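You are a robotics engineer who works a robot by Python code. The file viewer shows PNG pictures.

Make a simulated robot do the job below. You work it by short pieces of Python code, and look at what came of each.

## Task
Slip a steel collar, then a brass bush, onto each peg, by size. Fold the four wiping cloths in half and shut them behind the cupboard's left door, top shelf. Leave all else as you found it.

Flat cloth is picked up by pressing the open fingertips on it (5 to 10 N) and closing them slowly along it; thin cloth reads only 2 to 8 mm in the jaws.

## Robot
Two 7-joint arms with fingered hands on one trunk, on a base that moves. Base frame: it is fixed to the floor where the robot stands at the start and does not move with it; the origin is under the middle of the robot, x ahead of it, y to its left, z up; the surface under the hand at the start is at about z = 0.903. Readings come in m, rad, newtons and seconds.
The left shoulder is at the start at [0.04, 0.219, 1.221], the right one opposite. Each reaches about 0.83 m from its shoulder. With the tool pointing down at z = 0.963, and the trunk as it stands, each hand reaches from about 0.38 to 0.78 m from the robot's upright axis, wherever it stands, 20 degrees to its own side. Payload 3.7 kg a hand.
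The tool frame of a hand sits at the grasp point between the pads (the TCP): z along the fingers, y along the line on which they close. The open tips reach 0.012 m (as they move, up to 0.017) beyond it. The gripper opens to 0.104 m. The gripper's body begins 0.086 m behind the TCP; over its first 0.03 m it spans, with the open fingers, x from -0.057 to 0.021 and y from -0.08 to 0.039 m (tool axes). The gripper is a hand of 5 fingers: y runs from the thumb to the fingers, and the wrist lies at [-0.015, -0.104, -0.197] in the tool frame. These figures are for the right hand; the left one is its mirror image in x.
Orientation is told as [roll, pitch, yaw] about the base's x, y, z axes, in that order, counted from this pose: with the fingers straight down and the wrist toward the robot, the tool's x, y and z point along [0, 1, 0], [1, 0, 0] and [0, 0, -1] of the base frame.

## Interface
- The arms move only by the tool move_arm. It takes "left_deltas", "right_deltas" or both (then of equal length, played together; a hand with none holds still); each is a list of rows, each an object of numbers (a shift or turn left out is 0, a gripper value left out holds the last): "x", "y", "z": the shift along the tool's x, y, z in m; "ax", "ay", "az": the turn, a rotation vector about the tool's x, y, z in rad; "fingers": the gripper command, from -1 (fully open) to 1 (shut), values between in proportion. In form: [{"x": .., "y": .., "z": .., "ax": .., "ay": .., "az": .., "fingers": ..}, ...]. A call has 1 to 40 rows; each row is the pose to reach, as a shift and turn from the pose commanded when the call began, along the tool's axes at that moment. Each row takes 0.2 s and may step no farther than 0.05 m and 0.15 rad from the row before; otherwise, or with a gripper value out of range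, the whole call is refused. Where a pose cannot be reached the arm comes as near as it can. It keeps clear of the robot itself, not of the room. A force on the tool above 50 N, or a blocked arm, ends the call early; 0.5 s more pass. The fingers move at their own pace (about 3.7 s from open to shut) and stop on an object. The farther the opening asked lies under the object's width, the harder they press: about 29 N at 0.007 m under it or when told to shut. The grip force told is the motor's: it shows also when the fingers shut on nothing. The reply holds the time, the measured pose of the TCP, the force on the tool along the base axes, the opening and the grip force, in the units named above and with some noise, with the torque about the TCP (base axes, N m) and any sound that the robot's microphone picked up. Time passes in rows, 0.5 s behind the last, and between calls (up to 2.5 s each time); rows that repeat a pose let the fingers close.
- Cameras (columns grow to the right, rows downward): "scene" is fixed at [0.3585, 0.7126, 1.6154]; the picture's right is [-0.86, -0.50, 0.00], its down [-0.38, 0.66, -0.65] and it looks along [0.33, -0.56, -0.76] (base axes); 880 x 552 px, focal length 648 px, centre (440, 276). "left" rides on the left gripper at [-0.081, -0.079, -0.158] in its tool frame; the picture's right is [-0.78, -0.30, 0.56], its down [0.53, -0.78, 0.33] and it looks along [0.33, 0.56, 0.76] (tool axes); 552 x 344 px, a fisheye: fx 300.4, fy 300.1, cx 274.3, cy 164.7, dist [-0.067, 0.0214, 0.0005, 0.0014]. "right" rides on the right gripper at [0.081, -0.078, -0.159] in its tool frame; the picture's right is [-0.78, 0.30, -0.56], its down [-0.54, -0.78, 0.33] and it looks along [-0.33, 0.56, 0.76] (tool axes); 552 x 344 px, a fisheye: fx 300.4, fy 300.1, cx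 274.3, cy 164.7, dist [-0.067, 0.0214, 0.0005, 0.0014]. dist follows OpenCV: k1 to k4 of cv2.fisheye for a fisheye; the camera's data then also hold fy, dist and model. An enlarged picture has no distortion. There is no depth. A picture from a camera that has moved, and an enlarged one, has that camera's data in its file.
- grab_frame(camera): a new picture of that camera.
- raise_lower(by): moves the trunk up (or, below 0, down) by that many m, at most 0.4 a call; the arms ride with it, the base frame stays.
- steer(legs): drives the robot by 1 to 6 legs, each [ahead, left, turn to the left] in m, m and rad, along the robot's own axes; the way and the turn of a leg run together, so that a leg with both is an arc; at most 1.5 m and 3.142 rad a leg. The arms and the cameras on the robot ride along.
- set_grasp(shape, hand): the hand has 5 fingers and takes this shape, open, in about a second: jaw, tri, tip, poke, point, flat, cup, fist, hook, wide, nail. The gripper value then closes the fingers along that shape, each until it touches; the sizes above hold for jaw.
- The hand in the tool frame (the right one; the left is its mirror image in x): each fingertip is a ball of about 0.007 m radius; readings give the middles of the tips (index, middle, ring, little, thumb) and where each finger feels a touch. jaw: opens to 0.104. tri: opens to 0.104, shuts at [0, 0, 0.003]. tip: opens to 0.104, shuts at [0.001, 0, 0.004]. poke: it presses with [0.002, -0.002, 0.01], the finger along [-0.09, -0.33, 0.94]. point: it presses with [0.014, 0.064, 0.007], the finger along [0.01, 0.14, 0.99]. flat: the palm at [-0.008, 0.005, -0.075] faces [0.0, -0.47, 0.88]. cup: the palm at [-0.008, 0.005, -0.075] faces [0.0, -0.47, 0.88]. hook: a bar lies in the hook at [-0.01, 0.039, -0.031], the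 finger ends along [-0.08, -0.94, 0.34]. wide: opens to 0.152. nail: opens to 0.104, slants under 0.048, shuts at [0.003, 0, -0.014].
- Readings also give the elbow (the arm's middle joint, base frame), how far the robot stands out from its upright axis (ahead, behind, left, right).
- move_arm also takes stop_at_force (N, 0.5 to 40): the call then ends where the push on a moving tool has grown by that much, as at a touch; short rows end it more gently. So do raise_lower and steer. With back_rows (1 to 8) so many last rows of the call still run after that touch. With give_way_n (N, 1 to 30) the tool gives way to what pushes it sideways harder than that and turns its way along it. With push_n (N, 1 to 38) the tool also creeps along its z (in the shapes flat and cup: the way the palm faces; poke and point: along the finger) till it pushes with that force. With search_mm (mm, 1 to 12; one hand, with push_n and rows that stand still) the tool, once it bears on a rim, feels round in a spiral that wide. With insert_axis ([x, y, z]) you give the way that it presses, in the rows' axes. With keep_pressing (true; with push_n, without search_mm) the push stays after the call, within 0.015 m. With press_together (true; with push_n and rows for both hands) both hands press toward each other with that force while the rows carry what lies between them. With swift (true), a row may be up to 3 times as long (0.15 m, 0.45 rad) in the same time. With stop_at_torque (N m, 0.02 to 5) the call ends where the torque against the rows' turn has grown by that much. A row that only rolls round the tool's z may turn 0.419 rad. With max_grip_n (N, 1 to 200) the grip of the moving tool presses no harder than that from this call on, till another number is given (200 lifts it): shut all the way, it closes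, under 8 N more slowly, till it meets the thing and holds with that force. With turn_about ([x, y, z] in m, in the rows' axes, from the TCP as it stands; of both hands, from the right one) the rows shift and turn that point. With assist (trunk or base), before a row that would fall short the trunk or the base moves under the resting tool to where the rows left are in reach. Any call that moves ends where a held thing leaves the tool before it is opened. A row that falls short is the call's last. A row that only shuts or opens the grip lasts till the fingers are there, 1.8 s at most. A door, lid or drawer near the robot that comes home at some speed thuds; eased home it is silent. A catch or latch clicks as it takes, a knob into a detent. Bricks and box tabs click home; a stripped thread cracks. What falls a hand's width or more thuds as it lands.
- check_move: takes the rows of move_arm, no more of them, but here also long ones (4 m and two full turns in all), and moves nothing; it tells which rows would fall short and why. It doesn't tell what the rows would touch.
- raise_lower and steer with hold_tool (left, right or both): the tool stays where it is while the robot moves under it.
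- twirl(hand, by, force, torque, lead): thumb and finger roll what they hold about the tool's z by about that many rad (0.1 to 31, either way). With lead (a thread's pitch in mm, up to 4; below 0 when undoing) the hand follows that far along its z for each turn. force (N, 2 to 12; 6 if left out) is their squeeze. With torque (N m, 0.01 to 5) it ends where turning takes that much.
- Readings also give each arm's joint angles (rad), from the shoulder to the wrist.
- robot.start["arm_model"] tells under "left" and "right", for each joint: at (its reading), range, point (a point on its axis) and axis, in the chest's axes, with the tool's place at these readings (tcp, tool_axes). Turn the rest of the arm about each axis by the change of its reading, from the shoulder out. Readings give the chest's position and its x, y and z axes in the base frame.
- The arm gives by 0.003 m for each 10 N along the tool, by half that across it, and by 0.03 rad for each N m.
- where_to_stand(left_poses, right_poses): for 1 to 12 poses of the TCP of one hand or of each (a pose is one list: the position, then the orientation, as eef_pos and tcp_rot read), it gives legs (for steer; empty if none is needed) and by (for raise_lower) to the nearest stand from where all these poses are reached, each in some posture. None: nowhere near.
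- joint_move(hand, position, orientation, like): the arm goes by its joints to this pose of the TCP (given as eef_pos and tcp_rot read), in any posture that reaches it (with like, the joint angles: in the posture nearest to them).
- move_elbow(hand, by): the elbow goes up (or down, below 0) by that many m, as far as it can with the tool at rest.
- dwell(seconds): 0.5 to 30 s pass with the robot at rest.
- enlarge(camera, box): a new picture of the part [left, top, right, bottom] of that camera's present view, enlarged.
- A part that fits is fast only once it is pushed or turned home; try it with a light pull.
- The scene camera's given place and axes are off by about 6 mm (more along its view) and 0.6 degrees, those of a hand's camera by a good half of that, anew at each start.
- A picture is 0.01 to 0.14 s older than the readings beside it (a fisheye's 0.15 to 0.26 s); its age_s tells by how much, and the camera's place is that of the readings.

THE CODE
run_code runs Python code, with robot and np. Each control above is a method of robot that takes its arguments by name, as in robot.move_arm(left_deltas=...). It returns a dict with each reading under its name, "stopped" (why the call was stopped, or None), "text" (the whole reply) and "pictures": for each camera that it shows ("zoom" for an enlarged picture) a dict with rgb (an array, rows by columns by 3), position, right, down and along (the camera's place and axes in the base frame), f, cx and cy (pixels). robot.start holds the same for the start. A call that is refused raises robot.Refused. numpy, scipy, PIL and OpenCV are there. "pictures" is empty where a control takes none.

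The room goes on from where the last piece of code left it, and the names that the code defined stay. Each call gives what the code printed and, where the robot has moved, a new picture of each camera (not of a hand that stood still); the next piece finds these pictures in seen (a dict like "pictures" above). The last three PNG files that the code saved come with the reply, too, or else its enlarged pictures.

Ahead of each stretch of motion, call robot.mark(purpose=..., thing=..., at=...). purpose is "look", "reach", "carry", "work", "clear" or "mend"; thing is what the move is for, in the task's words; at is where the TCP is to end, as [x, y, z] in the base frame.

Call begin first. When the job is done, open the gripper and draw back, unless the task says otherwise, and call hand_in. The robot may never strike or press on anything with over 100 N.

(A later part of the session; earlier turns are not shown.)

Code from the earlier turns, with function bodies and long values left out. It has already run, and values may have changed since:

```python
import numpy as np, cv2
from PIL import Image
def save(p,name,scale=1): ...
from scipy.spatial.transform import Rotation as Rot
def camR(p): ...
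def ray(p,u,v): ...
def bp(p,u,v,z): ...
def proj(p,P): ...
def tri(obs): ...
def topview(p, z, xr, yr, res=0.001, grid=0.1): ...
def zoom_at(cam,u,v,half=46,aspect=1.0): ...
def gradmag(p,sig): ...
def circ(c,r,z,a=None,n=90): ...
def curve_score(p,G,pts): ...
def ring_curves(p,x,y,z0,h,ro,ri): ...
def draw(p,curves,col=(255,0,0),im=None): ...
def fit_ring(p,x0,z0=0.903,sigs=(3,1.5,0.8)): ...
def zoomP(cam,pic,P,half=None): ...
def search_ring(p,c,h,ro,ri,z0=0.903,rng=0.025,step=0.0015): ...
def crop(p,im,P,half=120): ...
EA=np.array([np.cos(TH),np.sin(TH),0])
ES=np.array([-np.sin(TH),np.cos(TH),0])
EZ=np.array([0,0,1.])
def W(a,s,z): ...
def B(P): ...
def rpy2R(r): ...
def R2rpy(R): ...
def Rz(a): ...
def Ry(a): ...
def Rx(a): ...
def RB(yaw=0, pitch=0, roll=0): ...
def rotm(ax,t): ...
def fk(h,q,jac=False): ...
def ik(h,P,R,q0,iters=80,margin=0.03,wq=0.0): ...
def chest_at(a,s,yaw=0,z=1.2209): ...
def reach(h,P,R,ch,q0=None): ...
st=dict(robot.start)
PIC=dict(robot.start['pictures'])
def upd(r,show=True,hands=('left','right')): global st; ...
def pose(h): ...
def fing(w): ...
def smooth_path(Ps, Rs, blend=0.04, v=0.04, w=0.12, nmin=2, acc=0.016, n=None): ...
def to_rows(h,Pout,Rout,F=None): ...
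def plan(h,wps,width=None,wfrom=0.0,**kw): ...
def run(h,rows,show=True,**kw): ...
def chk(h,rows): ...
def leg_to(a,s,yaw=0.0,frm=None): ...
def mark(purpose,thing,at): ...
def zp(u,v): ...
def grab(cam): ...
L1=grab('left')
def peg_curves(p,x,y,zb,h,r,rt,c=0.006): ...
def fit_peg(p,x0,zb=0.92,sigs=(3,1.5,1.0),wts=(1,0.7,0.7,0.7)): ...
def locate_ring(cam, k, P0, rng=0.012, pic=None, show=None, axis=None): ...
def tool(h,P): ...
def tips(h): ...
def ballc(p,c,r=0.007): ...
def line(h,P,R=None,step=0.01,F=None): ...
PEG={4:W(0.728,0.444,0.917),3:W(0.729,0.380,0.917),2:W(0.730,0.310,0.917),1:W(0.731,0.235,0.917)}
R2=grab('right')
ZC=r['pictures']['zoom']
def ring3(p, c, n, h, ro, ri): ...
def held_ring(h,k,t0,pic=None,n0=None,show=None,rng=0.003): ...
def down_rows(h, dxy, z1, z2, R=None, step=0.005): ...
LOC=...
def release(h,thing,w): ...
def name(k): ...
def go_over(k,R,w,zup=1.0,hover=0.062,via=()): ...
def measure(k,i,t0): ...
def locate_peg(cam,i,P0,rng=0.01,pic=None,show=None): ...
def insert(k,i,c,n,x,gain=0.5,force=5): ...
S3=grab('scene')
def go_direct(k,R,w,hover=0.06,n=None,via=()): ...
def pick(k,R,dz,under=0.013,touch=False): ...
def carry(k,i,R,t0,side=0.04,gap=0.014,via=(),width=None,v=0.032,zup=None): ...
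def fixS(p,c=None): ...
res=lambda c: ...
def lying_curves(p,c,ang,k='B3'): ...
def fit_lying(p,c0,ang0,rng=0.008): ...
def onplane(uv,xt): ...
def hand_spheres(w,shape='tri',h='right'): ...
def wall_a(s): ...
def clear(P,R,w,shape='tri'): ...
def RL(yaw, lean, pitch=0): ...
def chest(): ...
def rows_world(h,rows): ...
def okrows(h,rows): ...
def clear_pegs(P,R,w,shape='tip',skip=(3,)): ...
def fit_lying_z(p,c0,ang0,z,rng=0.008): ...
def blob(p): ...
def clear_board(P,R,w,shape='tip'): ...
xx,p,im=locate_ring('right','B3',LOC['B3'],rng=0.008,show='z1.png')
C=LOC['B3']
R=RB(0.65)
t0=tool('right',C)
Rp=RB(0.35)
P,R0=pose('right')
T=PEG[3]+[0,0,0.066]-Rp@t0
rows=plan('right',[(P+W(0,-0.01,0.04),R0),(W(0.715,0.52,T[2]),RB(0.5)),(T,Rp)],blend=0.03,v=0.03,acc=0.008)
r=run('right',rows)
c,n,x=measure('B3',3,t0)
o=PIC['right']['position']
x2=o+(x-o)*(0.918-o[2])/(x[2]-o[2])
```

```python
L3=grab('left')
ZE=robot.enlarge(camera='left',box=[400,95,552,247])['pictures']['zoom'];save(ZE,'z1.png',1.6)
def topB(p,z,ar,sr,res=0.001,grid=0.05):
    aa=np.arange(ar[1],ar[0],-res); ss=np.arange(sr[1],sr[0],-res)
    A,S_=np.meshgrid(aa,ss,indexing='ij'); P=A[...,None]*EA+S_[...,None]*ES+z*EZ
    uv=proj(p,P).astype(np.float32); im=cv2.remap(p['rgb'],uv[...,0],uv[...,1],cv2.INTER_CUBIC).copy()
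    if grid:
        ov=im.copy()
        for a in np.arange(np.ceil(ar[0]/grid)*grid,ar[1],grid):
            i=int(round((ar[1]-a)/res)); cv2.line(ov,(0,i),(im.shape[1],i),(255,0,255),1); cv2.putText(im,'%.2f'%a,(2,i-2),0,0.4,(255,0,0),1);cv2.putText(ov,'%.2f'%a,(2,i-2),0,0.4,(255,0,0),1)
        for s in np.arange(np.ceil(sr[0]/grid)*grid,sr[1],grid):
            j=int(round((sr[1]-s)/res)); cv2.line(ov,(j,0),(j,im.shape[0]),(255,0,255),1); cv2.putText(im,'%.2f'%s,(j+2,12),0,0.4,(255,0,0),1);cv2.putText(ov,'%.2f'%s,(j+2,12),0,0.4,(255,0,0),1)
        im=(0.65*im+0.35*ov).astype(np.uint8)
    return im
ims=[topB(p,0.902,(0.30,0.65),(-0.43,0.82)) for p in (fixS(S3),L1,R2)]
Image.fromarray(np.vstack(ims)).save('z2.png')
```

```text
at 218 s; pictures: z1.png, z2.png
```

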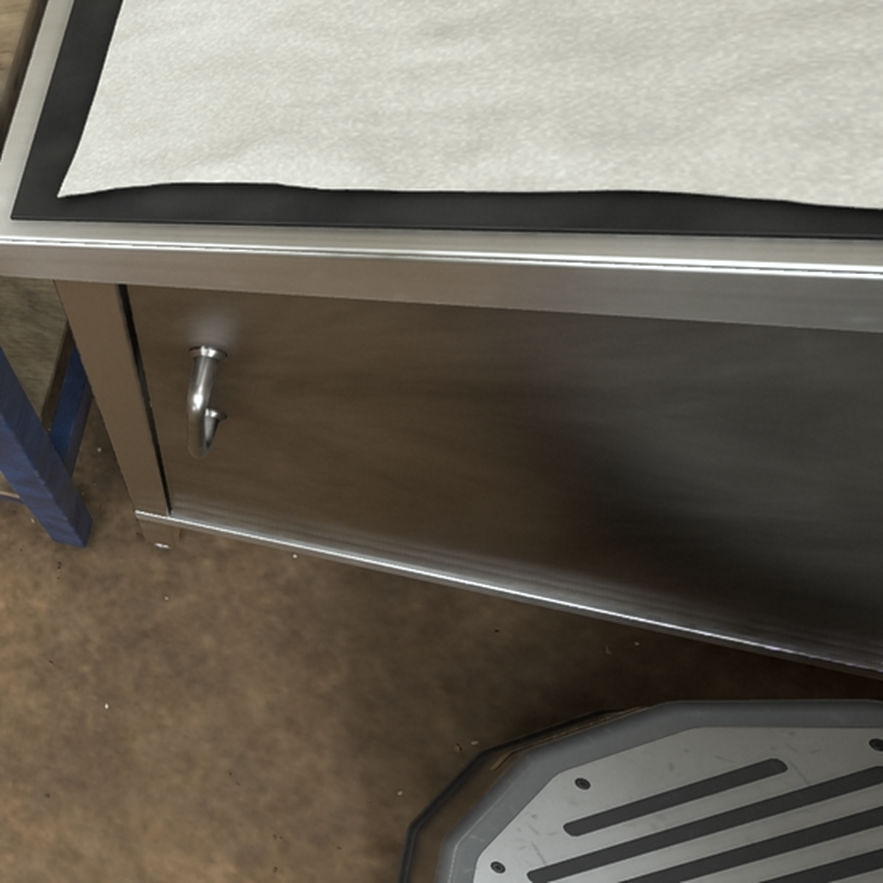

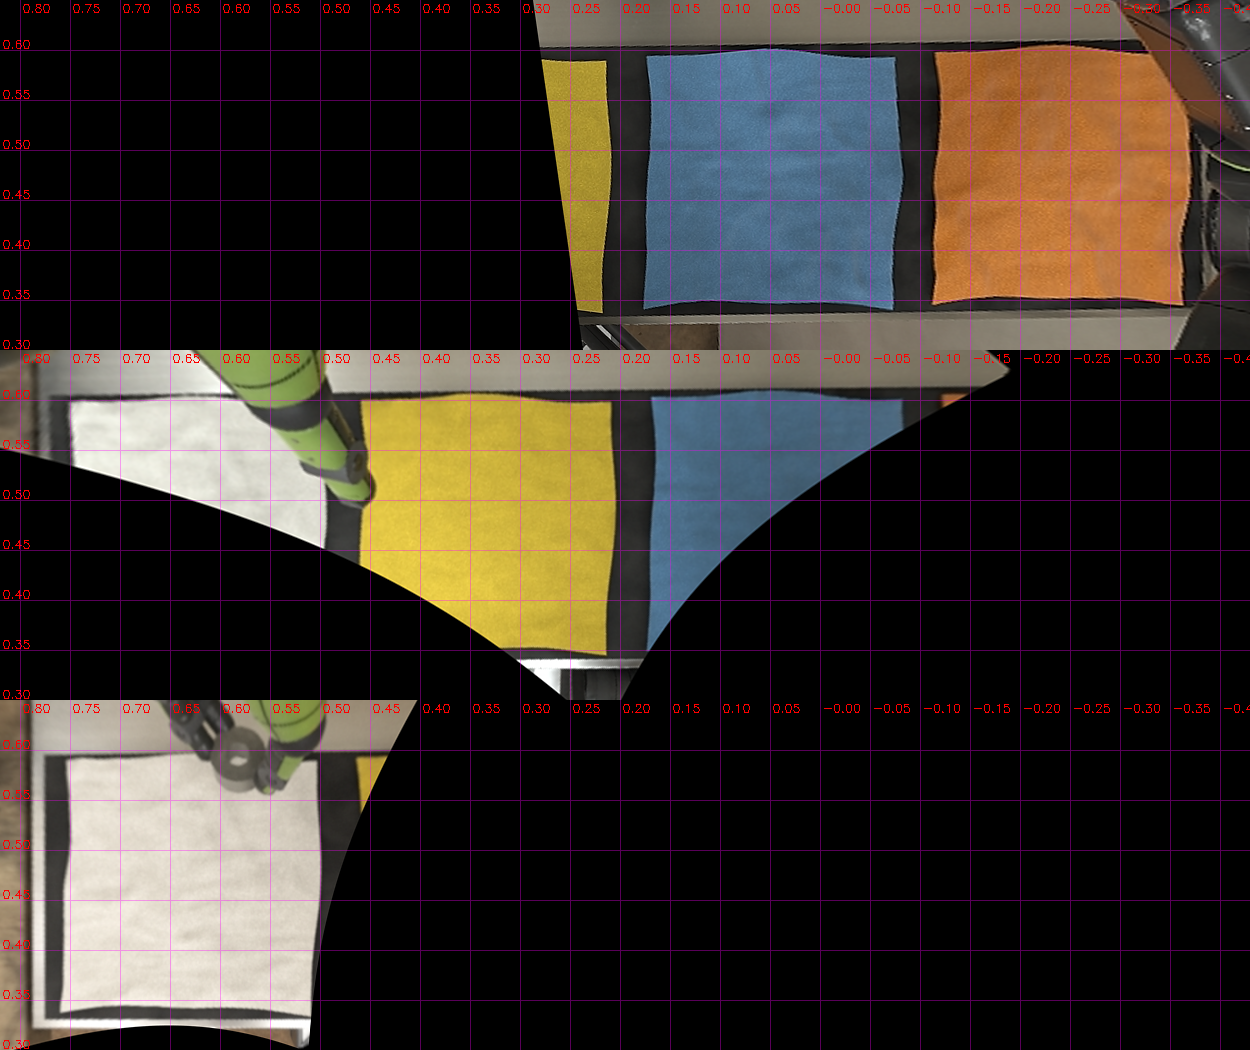

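```python
def bpa(p,u,v,a):
    d=ray(p,u,v);o=np.array(p['position']);return o+d*(a-o@EA)/(d@EA)
k=1.6
print('foot',B(bp(ZE,163/k,546/k,0.0)),B(bp(ZC,225/k,493/k,0.0)))
print('top front edge',B(bp(ZE,10/k,240/k,0.899)),B(bp(ZE,870/k,268/k,0.899)))
for n_,u1,u2 in (('h top',(213,345),(208,353)),('h bot',(229,391),(217,416)),('rail l',(200,466),(136,512)),('gap bot',(224,466),(171,514))):
    X,e=tri([(ZC,u1[0]/k,u1[1]/k),(ZE,u2[0]/k,u2[1]/k)]);print(n_,B(X),np.round(e,4),[B(bpa(ZE,u2[0]/k,u2[1]/k,a)).round(3) for a in (0.35,0.37,0.39)])
for n_,u in (('rail r',(880,668)),('gap top',(124,287)),('stile top',(56,282)),('apron low',(400,303)),('bar top',(200,400)),('bar bot',(199,452))):
    print(n_,[B(bpa(ZE,u[0]/k,u[1]/k,a)).round(3) for a in (0.325,0.35,0.37)])
print(B(ZE['position']))
```

```text
foot [0.3697 0.7654 0.    ] [0.368  0.7665 0.    ]
top front edge [0.3264 0.7779 0.899 ] [0.3304 0.5281 0.899 ]
h top [0.3642 0.7062 0.6908] [0.0002 0.0002] [array([0.35 , 0.703, 0.726]), array([0.37 , 0.707, 0.677]), array([0.39 , 0.712, 0.629])]
h bot [0.3546 0.7    0.5992] [0.0001 0.0001] [array([0.35 , 0.699, 0.613]), array([0.37 , 0.703, 0.555]), array([0.39 , 0.707, 0.496])]
rail l [0.3657 0.7829 0.1829] [0.0002 0.0002] [array([0.35 , 0.774, 0.254]), array([0.37 , 0.785, 0.165]), array([0.39 , 0.796, 0.075])]
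gap bot [0.3676 0.7472 0.2074] [0.0007 0.0007] [array([0.35 , 0.741, 0.281]), array([0.37 , 0.748, 0.194]), array([0.39 , 0.756, 0.107])]
rail r [array([0.325, 0.346, 0.393]), array([0.35 , 0.309, 0.285]), array([0.37 , 0.28 , 0.198])]
gap top [array([0.325, 0.731, 0.859]), array([0.35 , 0.741, 0.807]), array([0.37 , 0.749, 0.766])]
stile top [array([0.325, 0.762, 0.859]), array([0.35 , 0.776, 0.807]), array([0.37 , 0.787, 0.766])]
apron low [array([0.325, 0.63 , 0.863]), array([0.35 , 0.627, 0.812]), array([0.37 , 0.625, 0.771])]
bar top [array([0.325, 0.702, 0.711]), array([0.35 , 0.709, 0.641]), array([0.37 , 0.714, 0.585])]
bar bot [array([0.325, 0.705, 0.602]), array([0.35 , 0.711, 0.519]), array([0.37 , 0.717, 0.453])]
[0.1189 0.6506 1.2865]
at 218 s; pictures: none, as the robot has not moved
```

```python
P,R0=pose('right');mark('clear','brass bush',P+W(-0.04,-0.03,0.085))
rows=[dict(fingers=fing(0.046))]+plan('right',[(P+[0,0,0.05],R0),(P+W(-0.05,-0.04,0.075),RB(0.35))],width=0.06,wfrom=0.05,blend=0.02);okrows('right',rows)
r=run('right',rows)
pic=grab('right');ZPegs=zoomP('right',pic,PEG[3],110);save(ZPegs,'z1.png',1.5)
HND=W(0.333,0.704,0.64)
mark('reach',"cupboard's left door",HND)
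leg=leg_to(-0.25,0.63,0.01);print(leg)
r=upd(robot.steer(legs=[leg]))
```

```text
t 221.5 stopped: None | base [0.0749 0.2433 0.783 ] chest z 1.2212
  right B [0.6767 0.3418 1.0223] rpy [0.002 0.004 0.348] F [0.1, 0.0, -0.3] w 0.0581 gf 0.1 elb [0.501 0.085 1.027]
  > right joints allow a turn about the tool's z of: [2.269, -3.491]
  > stops so far: 1
[-0.15416593259823108, 0.4943747633134219, -0.7729999999999997]
t 225.1 stopped: None | base [-0.2566  0.6259  0.02  ] chest z 1.2212
  left B [0.1385 0.9671 1.1269] rpy [-0.007  0.002  0.026] F [0.0, -0.4, -0.4] w 0.1037 gf 0.0 elb [-0.149  1.149  1.17 ]
  right B [0.2484 0.2763 1.0227] rpy [ 0.002  0.004 -0.416] F [0.1, -0.2, -0.3] w 0.0581 gf 0.0 elb [-0.054  0.212  1.027]
  > stops so far: 1
at 225 s; pictures: scene, right, left, z1.png
```

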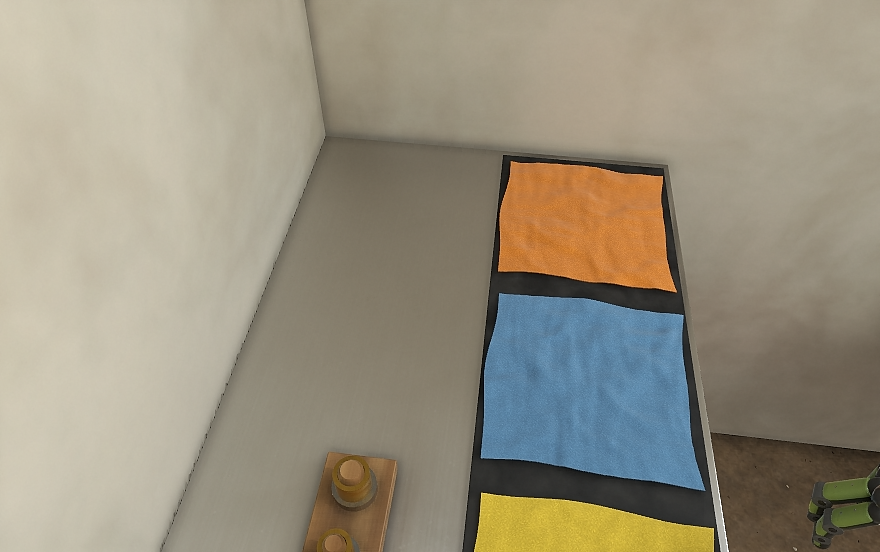

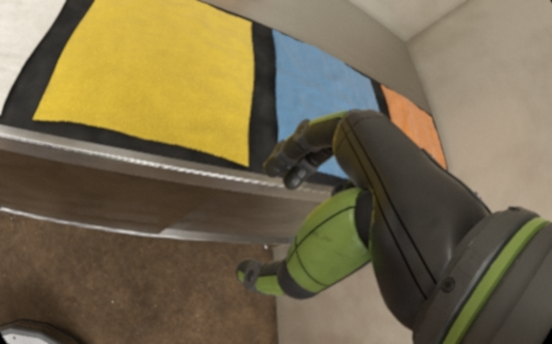

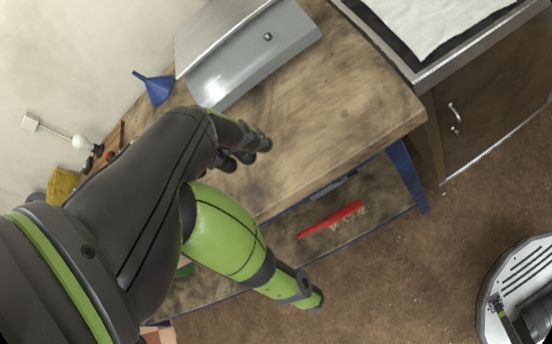

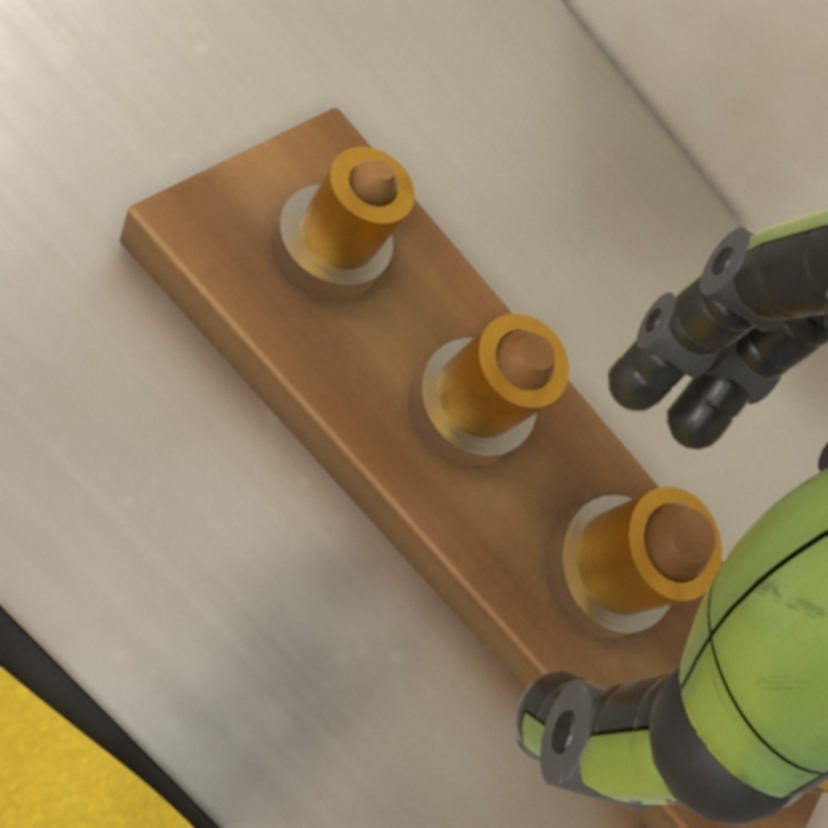

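```python
L4=grab('left');R4=grab('right')
ZG=robot.enlarge(camera='right',box=[60,140,290,270])['pictures']['zoom'];save(ZG,'z1.png',1.6)
ZHd=robot.enlarge(camera='left',box=[420,70,520,200])['pictures']['zoom'];save(ZHd,'z2.png',1.6)
def frontB(p,a,sr,zr,res=0.001,grid=0.05):
    zz=np.arange(zr[1],zr[0],-res); ss=np.arange(sr[1],sr[0],-res)
    Z_,S_=np.meshgrid(zz,ss,indexing='ij'); P=a*EA+S_[...,None]*ES+Z_[...,None]*EZ
    uv=proj(p,P).astype(np.float32); im=cv2.remap(p['rgb'],uv[...,0],uv[...,1],cv2.INTER_CUBIC).copy();ov=im.copy()
    for z in np.arange(np.ceil(zr[0]/grid)*grid,zr[1],grid):
        i=int(round((zr[1]-z)/res)); cv2.line(ov,(0,i),(im.shape[1],i),(255,0,255),1)
        for I in (im,ov): cv2.putText(I,'%.2f'%z,(2,i-2),0,0.4,(255,0,0),1)
    for s in np.arange(np.ceil(sr[0]/grid)*grid,sr[1],grid):
        j=int(round((sr[1]-s)/res)); cv2.line(ov,(j,0),(j,im.shape[0]),(255,0,255),1)
        for I in (im,ov): cv2.putText(I,'%.2f'%s,(j+2,12),0,0.4,(255,0,0),1)
    return (0.75*im+0.25*ov).astype(np.uint8)
Image.fromarray(np.vstack([frontB(p,0.366,(-0.43,0.85),(0.1,0.92),0.0015,0.1) for p in (R4,L4)])).save('z3.png')
```

```text
at 225 s; pictures: z1.png, z2.png, z3.png
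```

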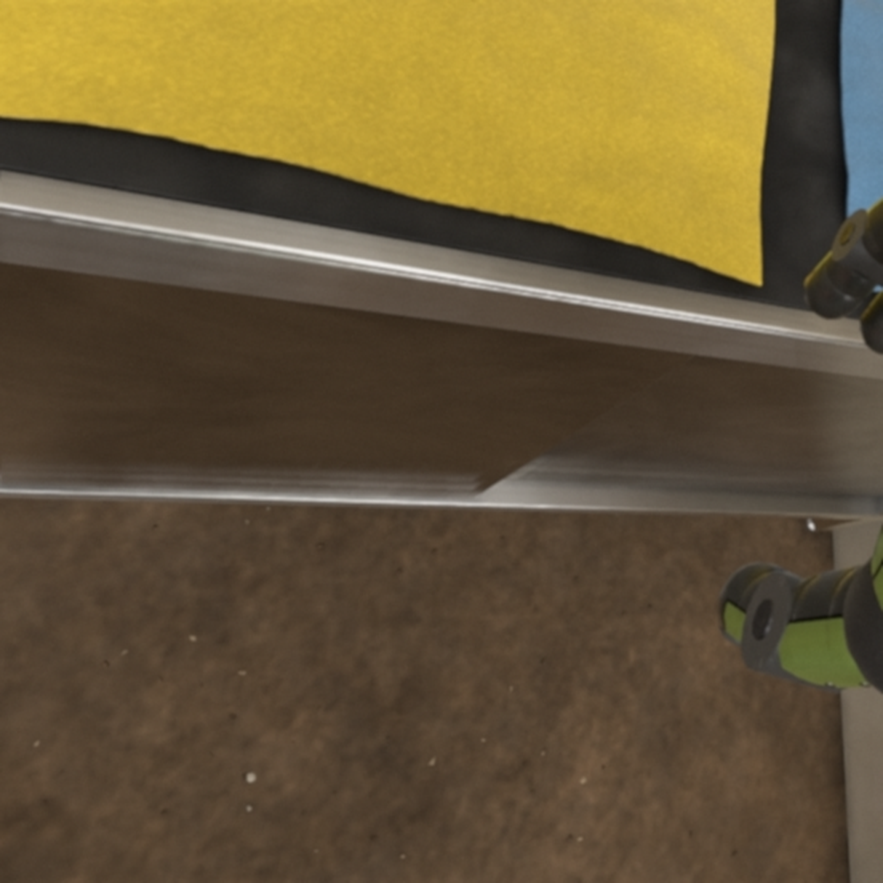

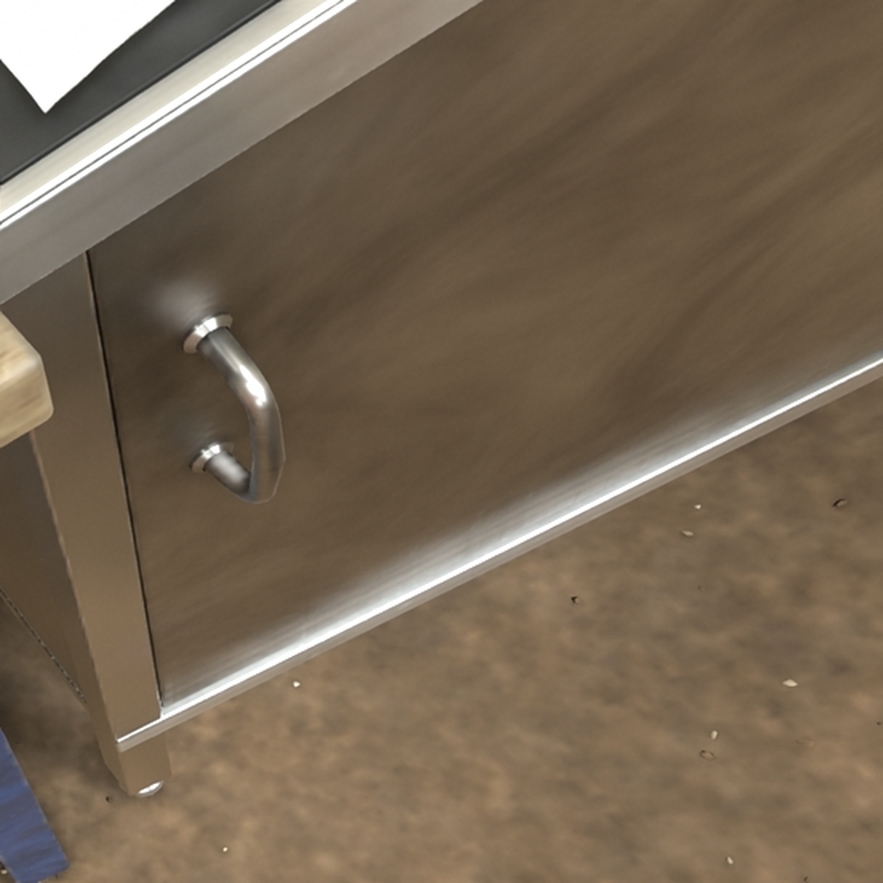

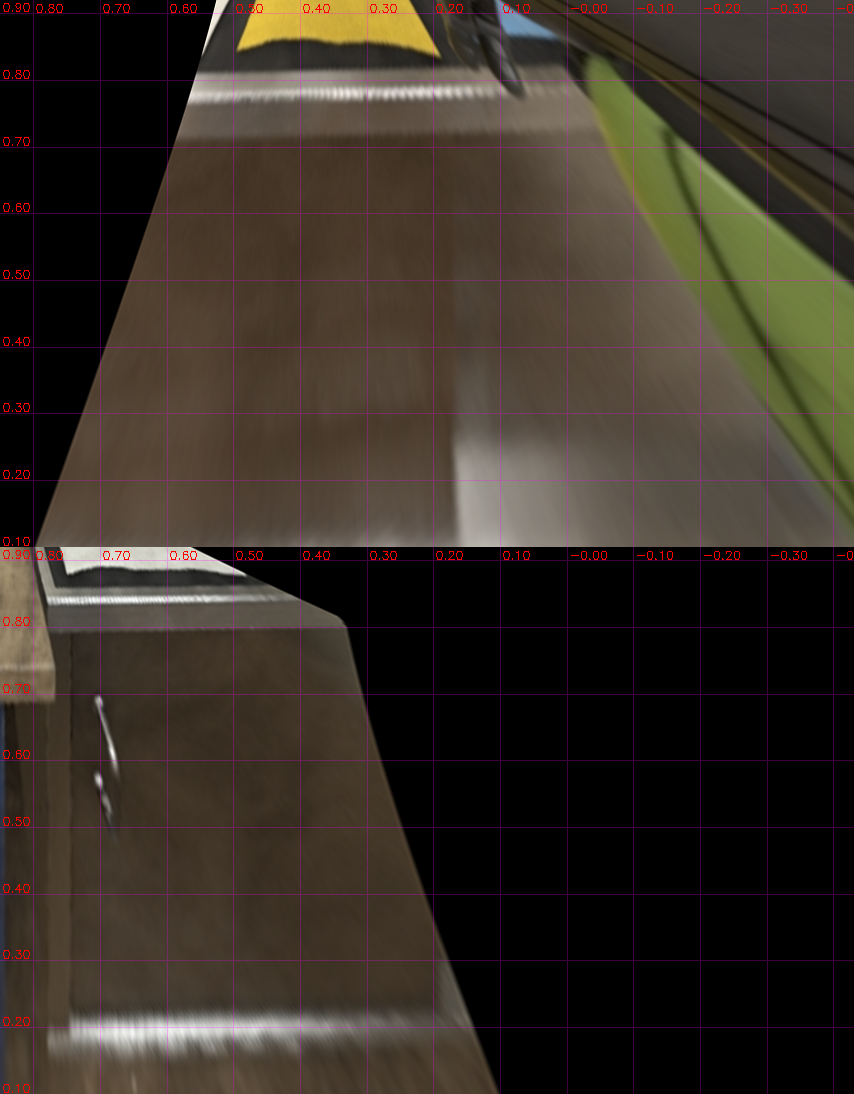

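```python
k=1.6
for n_,u1,u2,u3 in (('h top',(213,345),(208,353),(207,332)),('h bot',(229,391),(217,416),(211,457)),('rail l',(200,466),(136,512),(119,742))):
    X,e=tri([(ZC,u1[0]/k,u1[1]/k),(ZE,u2[0]/k,u2[1]/k),(ZHd,u3[0]/k,u3[1]/k)]);print(n_,B(X),np.round(e,4))
def bps(p,u,v,s):
    d=ray(p,u,v);o=np.array(p['position']);return o+d*(s-o@ES)/(d@ES)
for u in ((255,392),(268,430),(267,470),(258,490)): print('bar',B(bps(ZHd,u[0]/k,u[1]/k,0.7045)))
print('bar dia',np.linalg.norm(bpa(ZHd,251/k,440/k,0.33)-bpa(ZHd,285/k,440/k,0.33)))
print('wood corner',B(bp(ZHd,40/k,355/k,0.85)))
print(st['right_joint angles'],st['left_joint angles'])
def RH(h,yaw=0.0,pitch=0.0):  # handshake pose: fingers ahead, index side up; pitch>0 tips the fingers down
    y=-ES if h=='right' else ES; M=np.stack([np.cross(y,EA),y,EA],1)
    return Rot.from_rotvec(EZ*yaw).as_matrix()@Rot.from_rotvec(ES*pitch).as_matrix()@M
c0,Rc=chest();qn=np.array(st['right_joint angles'])
for dz in (-0.25,-0.33,-0.4):
    for yaw,pit in ((0,0),(0.3,0),(0.3,0.3)):
        o=[];q=np.array([0.6,0.3,-0.5,1.3,0.5,-0.5,0.0])
        for a_,s_ in ((0.25,0.704),(0.33,0.704),(0.33,0.45),(0.33,0.22)):
            q,e,pts=reach('right',W(a_,s_,0.635),RH('right',yaw,pit),(c0+[0,0,dz],Rc),q);o.append((round(e,3),q.round(1).tolist()))
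        print(dz,yaw,pit,o)
```

```text
h top [0.3614 0.7053 0.6949] [0.0008 0.0013 0.002 ]
h bot [0.3638 0.7036 0.5697] [0.0016 0.0018 0.0016]
rail l [0.359  0.7788 0.2078] [0.0011 0.0017 0.0024]
bar [0.3303 0.7045 0.6832]
bar [0.322  0.7045 0.6616]
bar [0.3218 0.7045 0.6229]
bar [0.3273 0.7045 0.5922]
bar dia 0.023568427641875132
wood corner [0.3046 0.7906 0.85  ]
[0.595, 0.679, -0.138, 1.958, 0.442, -1.864, 0.646] [0.775, 1.295, -0.251, 2.227, 1.285, -1.646, 0.707]
-0.25 0 0 [(np.float64(0.012), [0.7, -0.4, -1.6, 0.7, 2.4, 1.9, 0.4]), (np.float64(0.035), [0.8, -0.4, -1.6, 0.6, 2.5, 1.7, 0.4]), (np.float64(0.0), [0.8, 0.3, -1.6, 1.3, 2.5, 1.7, 0.4]), (np.float64(0.0), [0.8, 0.8, -1.6, 1.4, 2.5, 1.4, 0.7])]
-0.25 0.3 0 [(np.float64(0.0), [0.1, -0.4, -0.7, 1.1, 1.3, 1.2, 0.2]), (np.float64(0.0), [0.5, -0.4, -0.8, 0.7, 1.6, 1.2, 0.3]), (np.float64(0.0), [0.2, 0.3, -0.6, 1.4, 1.8, 0.9, 0.1]), (np.float64(0.0), [0.1, 0.7, -0.5, 1.4, 1.8, 0.6, 0.5])]
-0.25 0.3 0.3 [(np.float64(0.0), [0.1, -0.4, -0.7, 1.3, -1.5, -1.2, 2.8]), (np.float64(0.0), [0.4, -0.4, -0.7, 1.0, -1.3, -1.2, 2.9]), (np.float64(0.0), [0.2, 0.2, -0.5, 1.6, -0.9, -0.9, 2.6]), (np.float64(0.0), [0.1, 0.6, -0.2, 1.6, -0.6, -0.6, 2.7])]
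-0.33 0 0 [(np.float64(0.0), [0.5, -0.4, -1.2, 1.0, 1.9, 1.8, 0.0]), (np.float64(0.011), [0.9, -0.4, -1.6, 0.7, 2.6, 1.8, 0.3]), (np.float64(0.0), [0.9, 0.4, -1.6, 1.5, 2.6, 1.9, 0.3]), (np.float64(0.0), [0.9, 1.0, -1.6, 1.6, 2.6, 1.5, 0.5])]
-0.33 0.3 0 [(np.float64(0.004), [0.2, -0.3, -0.9, 1.4, -1.6, -1.2, 3.0]), (np.float64(0.016), [0.3, -0.4, -0.7, 1.2, -1.5, -1.1, 3.0]), (np.float64(0.0), [0.1, 0.1, -0.4, 1.7, -1.2, -0.8, 2.9]), (np.float64(0.0), [0.0, 0.5, -0.0, 1.6, -0.9, -0.4, 3.0])]
-0.33 0.3 0.3 [(np.float64(0.0), [0.2, -0.4, -0.8, 1.5, -1.4, -1.3, 2.6]), (np.float64(0.0), [0.4, -0.4, -0.7, 1.2, -1.2, -1.3, 2.6]), (np.float64(0.0), [0.2, 0.2, -0.4, 1.8, -0.8, -1.1, 2.3]), (np.float64(0.0), [0.1, 0.6, -0.1, 1.8, -0.3, -0.7, 2.3])]
-0.4 0 0 [(np.float64(0.0), [0.5, -0.4, -1.1, 1.2, -1.3, -1.8, 2.9]), (np.float64(0.018), [0.7, -0.4, -1.0, 1.0, -1.2, -1.7, 3.0]), (np.float64(0.0), [0.5, 0.3, -0.8, 1.7, -1.0, -1.5, 2.9]), (np.float64(0.0), [0.2, 0.7, -0.4, 1.8, -0.7, -1.1, 3.0])]
-0.4 0.3 0 [(np.float64(0.0), [0.2, -0.4, -0.8, 1.5, -1.6, -1.2, 2.8]), (np.float64(0.0), [0.4, -0.4, -0.7, 1.3, -1.4, -1.2, 2.9]), (np.float64(0.0), [0.2, 0.1, -0.4, 1.9, -1.0, -0.9, 2.6]), (np.float64(0.0), [0.1, 0.6, -0.0, 1.8, -0.5, -0.6, 2.7])]
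-0.4 0.3 0.3 [(np.float64(0.0), [0.3, -0.4, -0.9, 1.6, -1.2, -1.5, 2.4]), (np.float64(0.0), [0.5, -0.4, -0.8, 1.4, -1.1, -1.4, 2.5]), (np.float64(0.0), [0.3, 0.2, -0.4, 2.0, -0.7, -1.2, 2.2]), (np.float64(0.0), [0.1, 0.7, 0.0, 1.9, -0.1, -0.9, 2.1])]
at 225 s; pictures: none, as the robot has not moved
```

```python
def chkposes(h,wps):
    rows=to_rows(h,[p for p,r in wps],[r for p,r in wps]);return robot.check_move(**{h+'_deltas':rows})['text'].split('\n')[0]
for dz in (0.3,0.38):
  for yaw,pit in ((0.2,0.6),(0.4,0.6),(0.4,0.8),(0.6,0.6),(0.3,0.4)):
    R=RH('right',yaw,pit);wps=[(W(a_,s_,0.635+dz),R) for a_,s_ in ((0.25,0.69),(0.322,0.704),(0.322,0.45),(0.322,0.22))]
    P0,R0=pose('right');q=np.array(st['right_joint angles']);Po,Ro,_,_=smooth_path([P0]+[p for p,r in wps],[R0]+[r for p,r in wps],blend=0.001);Q=[]
    for p_,r_ in zip(Po,Ro): q,e,pts=reach('right',p_,r_,chest(),q);Q.append(q)
    Q=np.array(Q);print(dz,yaw,pit,chkposes('right',wps)[:150],Q.min(0).round(1),Q.max(0).round(1))
```

```text
0.3 0.2 0.6 every row is in reach [ 0.2 -0.4 -0.9  1.2 -1.  -1.9  0.7] [ 0.6  0.7 -0.2  2.1  0.4 -1.1  2.5]
0.3 0.4 0.6 every row is in reach [ 0.1 -0.3 -0.8  1.3 -0.9 -1.9  0.7] [ 0.6  0.7 -0.1  2.1  0.4 -0.9  2.3]
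0.3 0.4 0.8 every row is in reach [ 0.2 -0.3 -0.9  1.3 -0.8 -1.9  0.7] [ 0.6  0.7 -0.1  2.1  0.4 -1.1  2.2]
0.3 0.6 0.6 every row is in reach [ 0.1 -0.2 -0.8  1.5 -0.8 -1.9  0.7] [ 0.6  0.8 -0.1  2.2  0.4 -0.7  2.1]
0.3 0.3 0.4 every row is in reach [ 0.1 -0.3 -0.8  1.3 -1.2 -1.9  0.7] [ 0.6  0.7 -0.1  2.2  0.4 -0.8  2.6]
0.38 0.2 0.6 every row is in reach [ 0.3 -0.4 -0.9  1.3 -0.9 -1.9  0.7] [ 0.7  0.7 -0.1  2.2  0.4 -1.3  2.3]
0.38 0.4 0.6 every row is in reach [ 0.2 -0.3 -0.9  1.5 -0.8 -1.9  0.7] [ 0.6  0.7  0.   2.2  0.4 -1.1  2.2]
0.38 0.4 0.8 every row is in reach [ 0.4 -0.4 -0.8  1.4 -0.8 -2.   0.7] [ 0.7  0.7  0.1  2.1  0.4 -1.4  2. ]
0.38 0.6 0.6 every row is in reach [ 0.2 -0.2 -0.8  1.6 -0.7 -1.9  0.7] [ 0.6  0.8  0.1  2.2  0.5 -0.9  2. ]
0.38 0.3 0.4 every row is in reach [ 0.1 -0.3 -0.9  1.4 -1.1 -1.9  0.7] [ 0.6  0.7 -0.   2.2  0.4 -0.9  2.4]
at 225 s; pictures: scene
```

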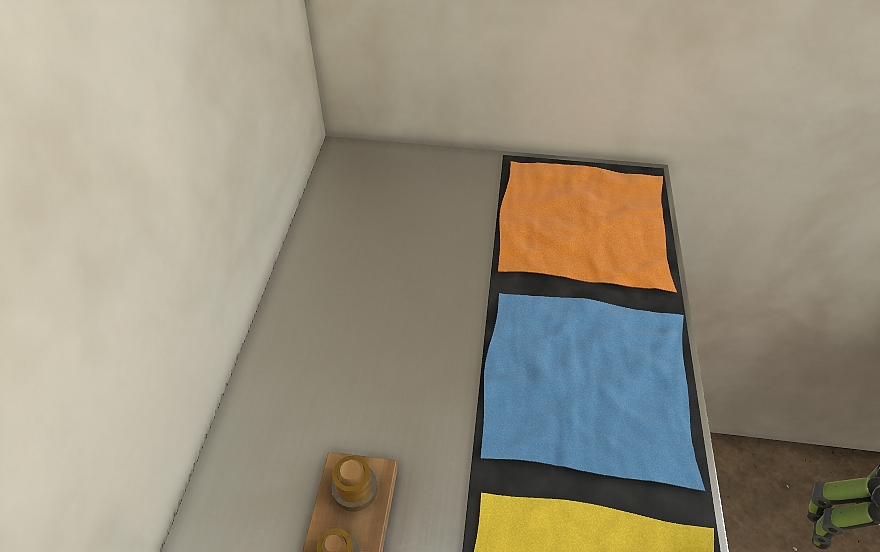

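```python
HND=W(0.322,0.7045,0.632);RDoor=RH('right',0.35,0.55)
mark('reach',"cupboard's left door",HND)
r=upd(robot.set_grasp(shape='jaw',hand='right'),show=False)
pre=HND-RDoor@[0,0,0.085];print(B(pre))
rows=plan('right',[(pre+[0,0,0.35],RDoor)],width=0.05);okrows('right',rows)
r=run('right',rows)
r=upd(robot.raise_lower(by=-0.35));print(st['stands out'])
pic=grab('right');ZHr=zoomP('right',pic,HND,80);save(ZHr,'z1.png',1.5)
```

```text
[0.2539 0.6797 0.6764]
t 230.1 stopped: None | base [-0.2566  0.626   0.02  ] chest z 1.2212
  right B [0.2533 0.6793 1.0263] rpy [ 1.018  0.003 -1.222] F [-0.1, -0.4, -1.0] w 0.0491 gf 0.1 elb [-0.018  0.466  0.979]
  > right joints allow a turn about the tool's z of: [0.175, -4.712]
  > stops so far: 1
t 234.8 stopped: None | base [-0.2566  0.626   0.02  ] chest z 0.8713
  left B [0.1375 0.967  0.7778] rpy [-0.007  0.002  0.026] F [0.1, -0.5, -0.4] w 0.1037 gf 0.1 elb [-0.147  1.149  0.819]
  right B [0.2523 0.6787 0.6781] rpy [ 1.019  0.004 -1.222] F [-0.2, -0.4, -0.9] w 0.0491 gf 0.1 elb [-0.018  0.467  0.629]
  > stops so far: 1
[0.54, 0.46, 0.6, 0.28]
at 235 s; pictures: scene, right, left, z1.png
```

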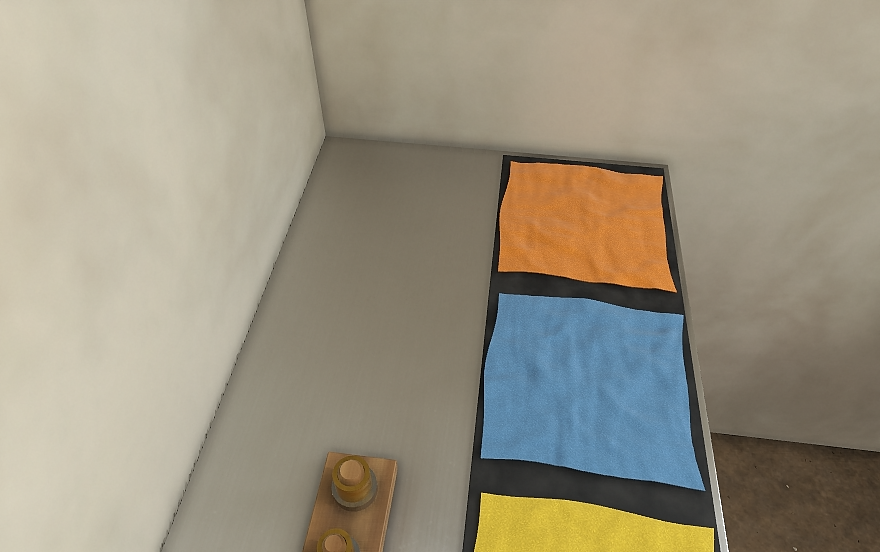

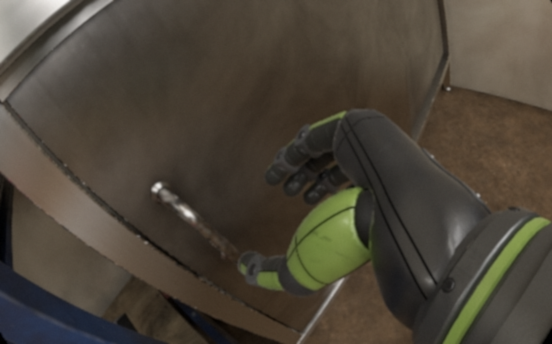

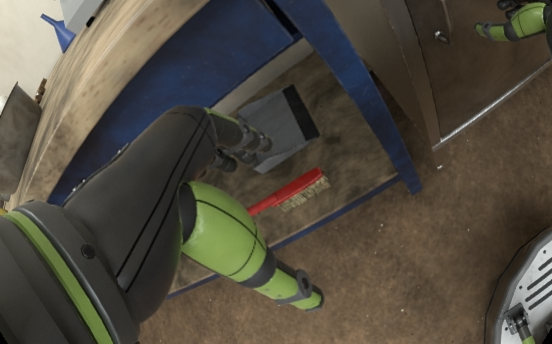

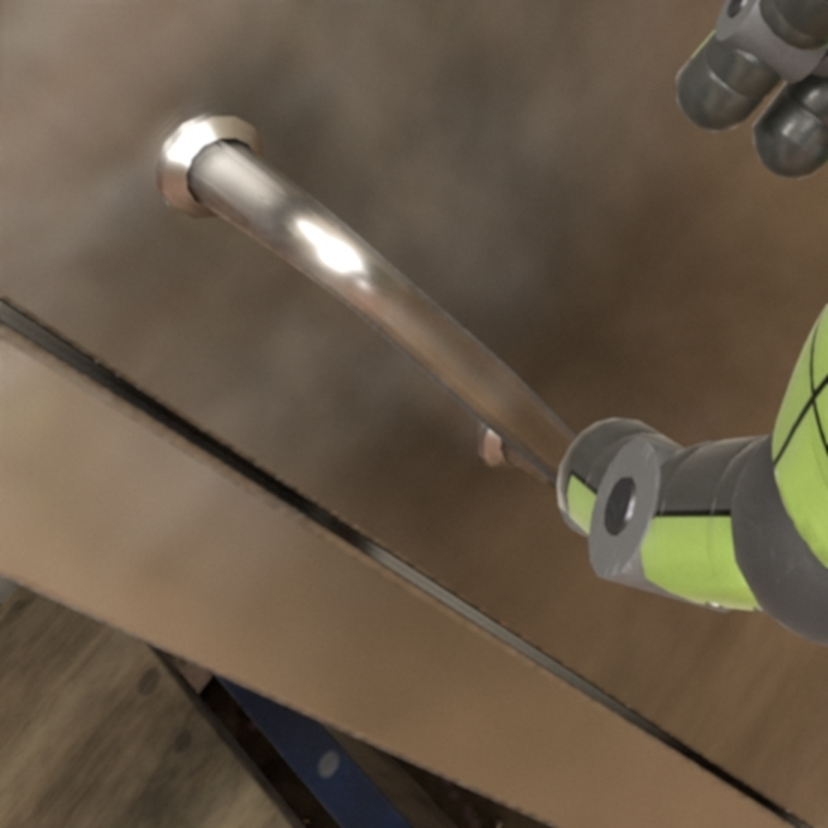

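```python
L5=grab('left');ZHl=robot.enlarge(camera='left',box=[410,0,530,90])['pictures']['zoom']
k=1.5
for u in ((208,162),(500,440)): print('foot',B(bpa(ZHr,u[0]/k,u[1]/k,0.362)))
for u in ((330,248),(420,332),(500,408)): print('bar',B(bpa(ZHr,u[0]/k,u[1]/k,0.325)))
print('gap',B(bpa(ZHr,10/k,312/k,0.362)),B(bpa(ZHr,700/k,755/k,0.362)))
cur=[np.array([W(0.362,0.7045,0.695),W(0.362,0.7045,0.57)]),np.linspace(W(0.322,0.7045,0.60),W(0.322,0.7045,0.665),20)]
Image.fromarray(np.hstack([draw(ZHr,cur),draw(ZHl,cur)])).save('z1.png')
```

```text
foot [0.362  0.707  0.6818]
foot [0.362  0.7118 0.5582]
bar [0.325  0.7066 0.6749]
bar [0.325  0.7073 0.6433]
bar [0.325  0.7082 0.6097]
gap [0.362  0.7485 0.6906] [0.362  0.7502 0.3617]
at 235 s; pictures: z1.png
```

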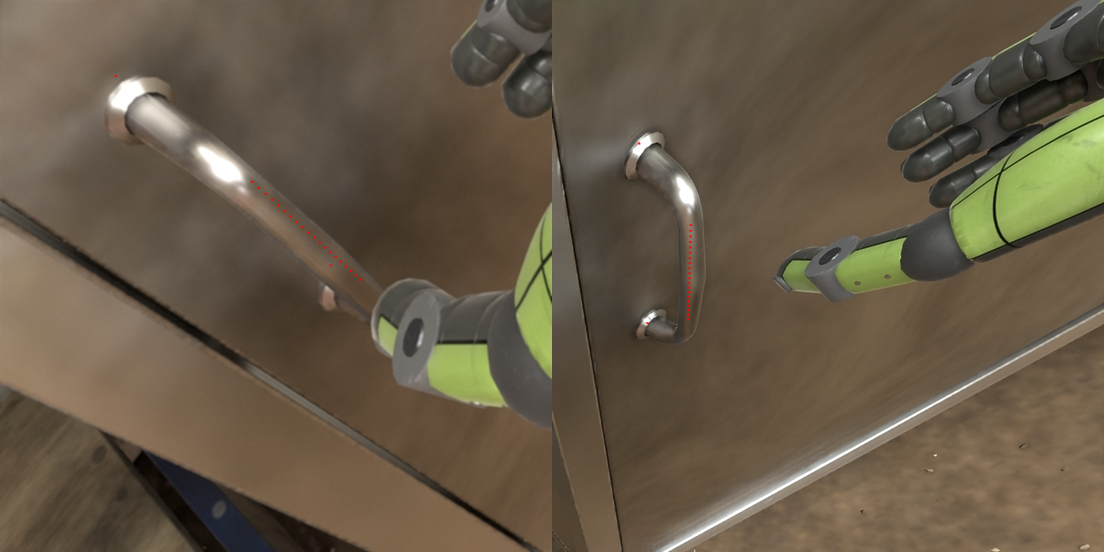

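```python
HND=W(0.320,0.707,0.627);T=HND-RDoor@[0,0,-0.003]
rows=plan('right',[(T-RDoor@[0,0,0.04],RDoor),(T-RDoor@[0,0,0.012],RDoor)],v=0.025,acc=0.012,blend=0.015);okrows('right',rows)
r=run('right',rows,show=False)
r=run('right',line('right',T,RDoor,0.005),stop_at_force=5);assert not r['stopped']
r=run('right',[dict(fingers=1.0)]*2)
SL=-(Rz(0.01)@ES)
P,R0=pose('right');mark('work',"cupboard's left door",P+SL*0.48)
r=run('right',line('right',P+SL*0.04,None,0.005),stop_at_force=30)
save(zoomP('right',grab('right'),pose('right')[0],110),'z1.png')
```

```text
t 237.7 stopped: None | base [-0.2566  0.626   0.02  ] chest z 0.8711
  right B [0.3222 0.7075 0.6252] rpy [ 1.017 -0.002 -1.219] F [-0.1, -0.6, -0.9] w 0.0491 gf 0.0 elb [0.043 0.462 0.693]
  > right joints allow a turn about the tool's z of: [0.698, -3.491]
  > stops so far: 1
t 240.1 stopped: None | base [-0.2566  0.626   0.02  ] chest z 0.8712
  right B [0.324  0.7061 0.624 ] rpy [ 1.011 -0.009 -1.222] F [4.4, -0.2, -1.2] w 0.0 gf 28.9 elb [0.044 0.461 0.694]
  > right_touch: [[0.0072, 0.0035, -0.0119], [-0.0118, 0.0033, 0.0014], [-0.026, 0.0023, 0.007], -, [0.0011, -0.0073, -0.0048]]
  > right joints allow a turn about the tool's z of: [0.698, -3.491]
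  > stops so far: 1
t 242.1 stopped: None | base [-0.2566  0.626   0.02  ] chest z 0.8704
  right B [0.324  0.6723 0.6238] rpy [ 1.014 -0.007 -1.214] F [2.4, 11.9, -1.1] w 0.0 gf 29.4 elb [0.049 0.424 0.693]
  > right_touch: [[0.0073, 0.0022, -0.0114], [-0.0118, 0.002, 0.003], [-0.0252, 0.0024, 0.0065], -, [-0.0002, -0.0082, -0.0066]]
  > right joints allow a turn about the tool's z of: [0.873, -3.491]
  > stops so far: 1
at 242 s; pictures: scene, right, z1.png
```

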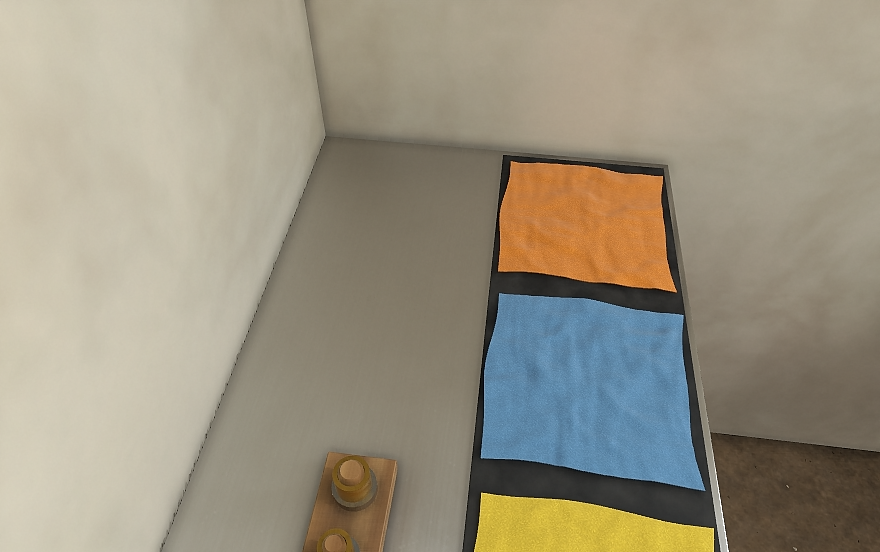

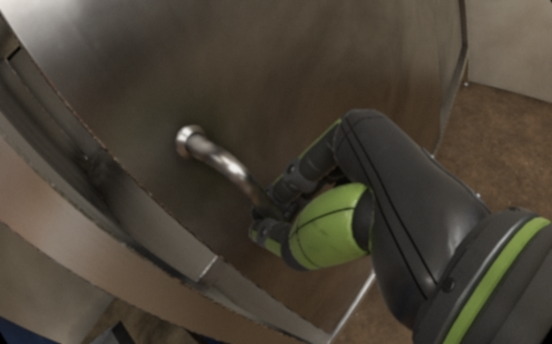

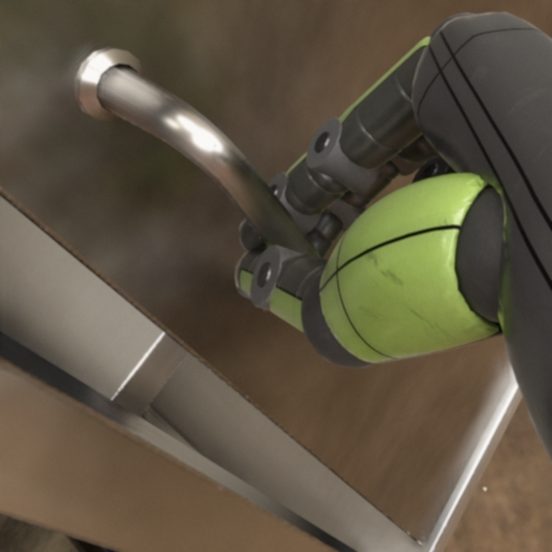

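```python
P,R0=pose('right')
rows=plan('right',[(P+SL*0.40,R0)],v=0.022,acc=0.006);okrows('right',rows)
r=run('right',rows,give_way_n=10);assert not r['stopped']
P,R0=pose('right')
rows=line('right',P+SL*0.06,None,0.005);okrows('right',rows)
r=run('right',rows,stop_at_force=16)
```

```text
t 246.9 stopped: None | base [-0.2566  0.626   0.02  ] chest z 0.8705
  right B [0.3255 0.2749 0.6228] rpy [ 1.019 -0.004 -1.211] F [-0.5, 11.0, -0.2] w 0.0 gf 29.3 elb [-0.106  0.132  0.752]
  > right_touch: [[0.0046, 0.0, -0.0036], [-0.0126, 0.002, 0.0023], [-0.0254, 0.0012, 0.0057], -, [0.0007, -0.0087, -0.0058]]
  > right joints allow a turn about the tool's z of: [2.094, -1.222]
  > stops so far: 1
t 248.7 stopped: stopped in row 6 (right hand): the force on the tool changed by as much as was asked; the commanded pose now lies on the row's line, as far along as the tool got | base [-0.2566  0.6259  0.02  ] chest z 0.8704
  right B [0.326  0.2654 0.6226] rpy [ 1.023 -0.001 -1.203] F [1.7, 6.9, -0.3] w 0.0 gf 29.2 elb [-0.111  0.129  0.755]
  > right_touch: [[0.0045, -0.001, -0.0046], [-0.0112, -0.0005, 0.0012], [-0.0253, 0.0005, 0.006], -, [0.0012, -0.0089, -0.0059]]
  > right joints allow a turn about the tool's z of: [2.094, -1.222]
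  > stops so far: 1
  > stopped in row 6 (right hand): the force on the tool changed by as much as was asked; the commanded pose now lies on the row's line, as far along as the tool got
at 249 s; pictures: scene, right
```

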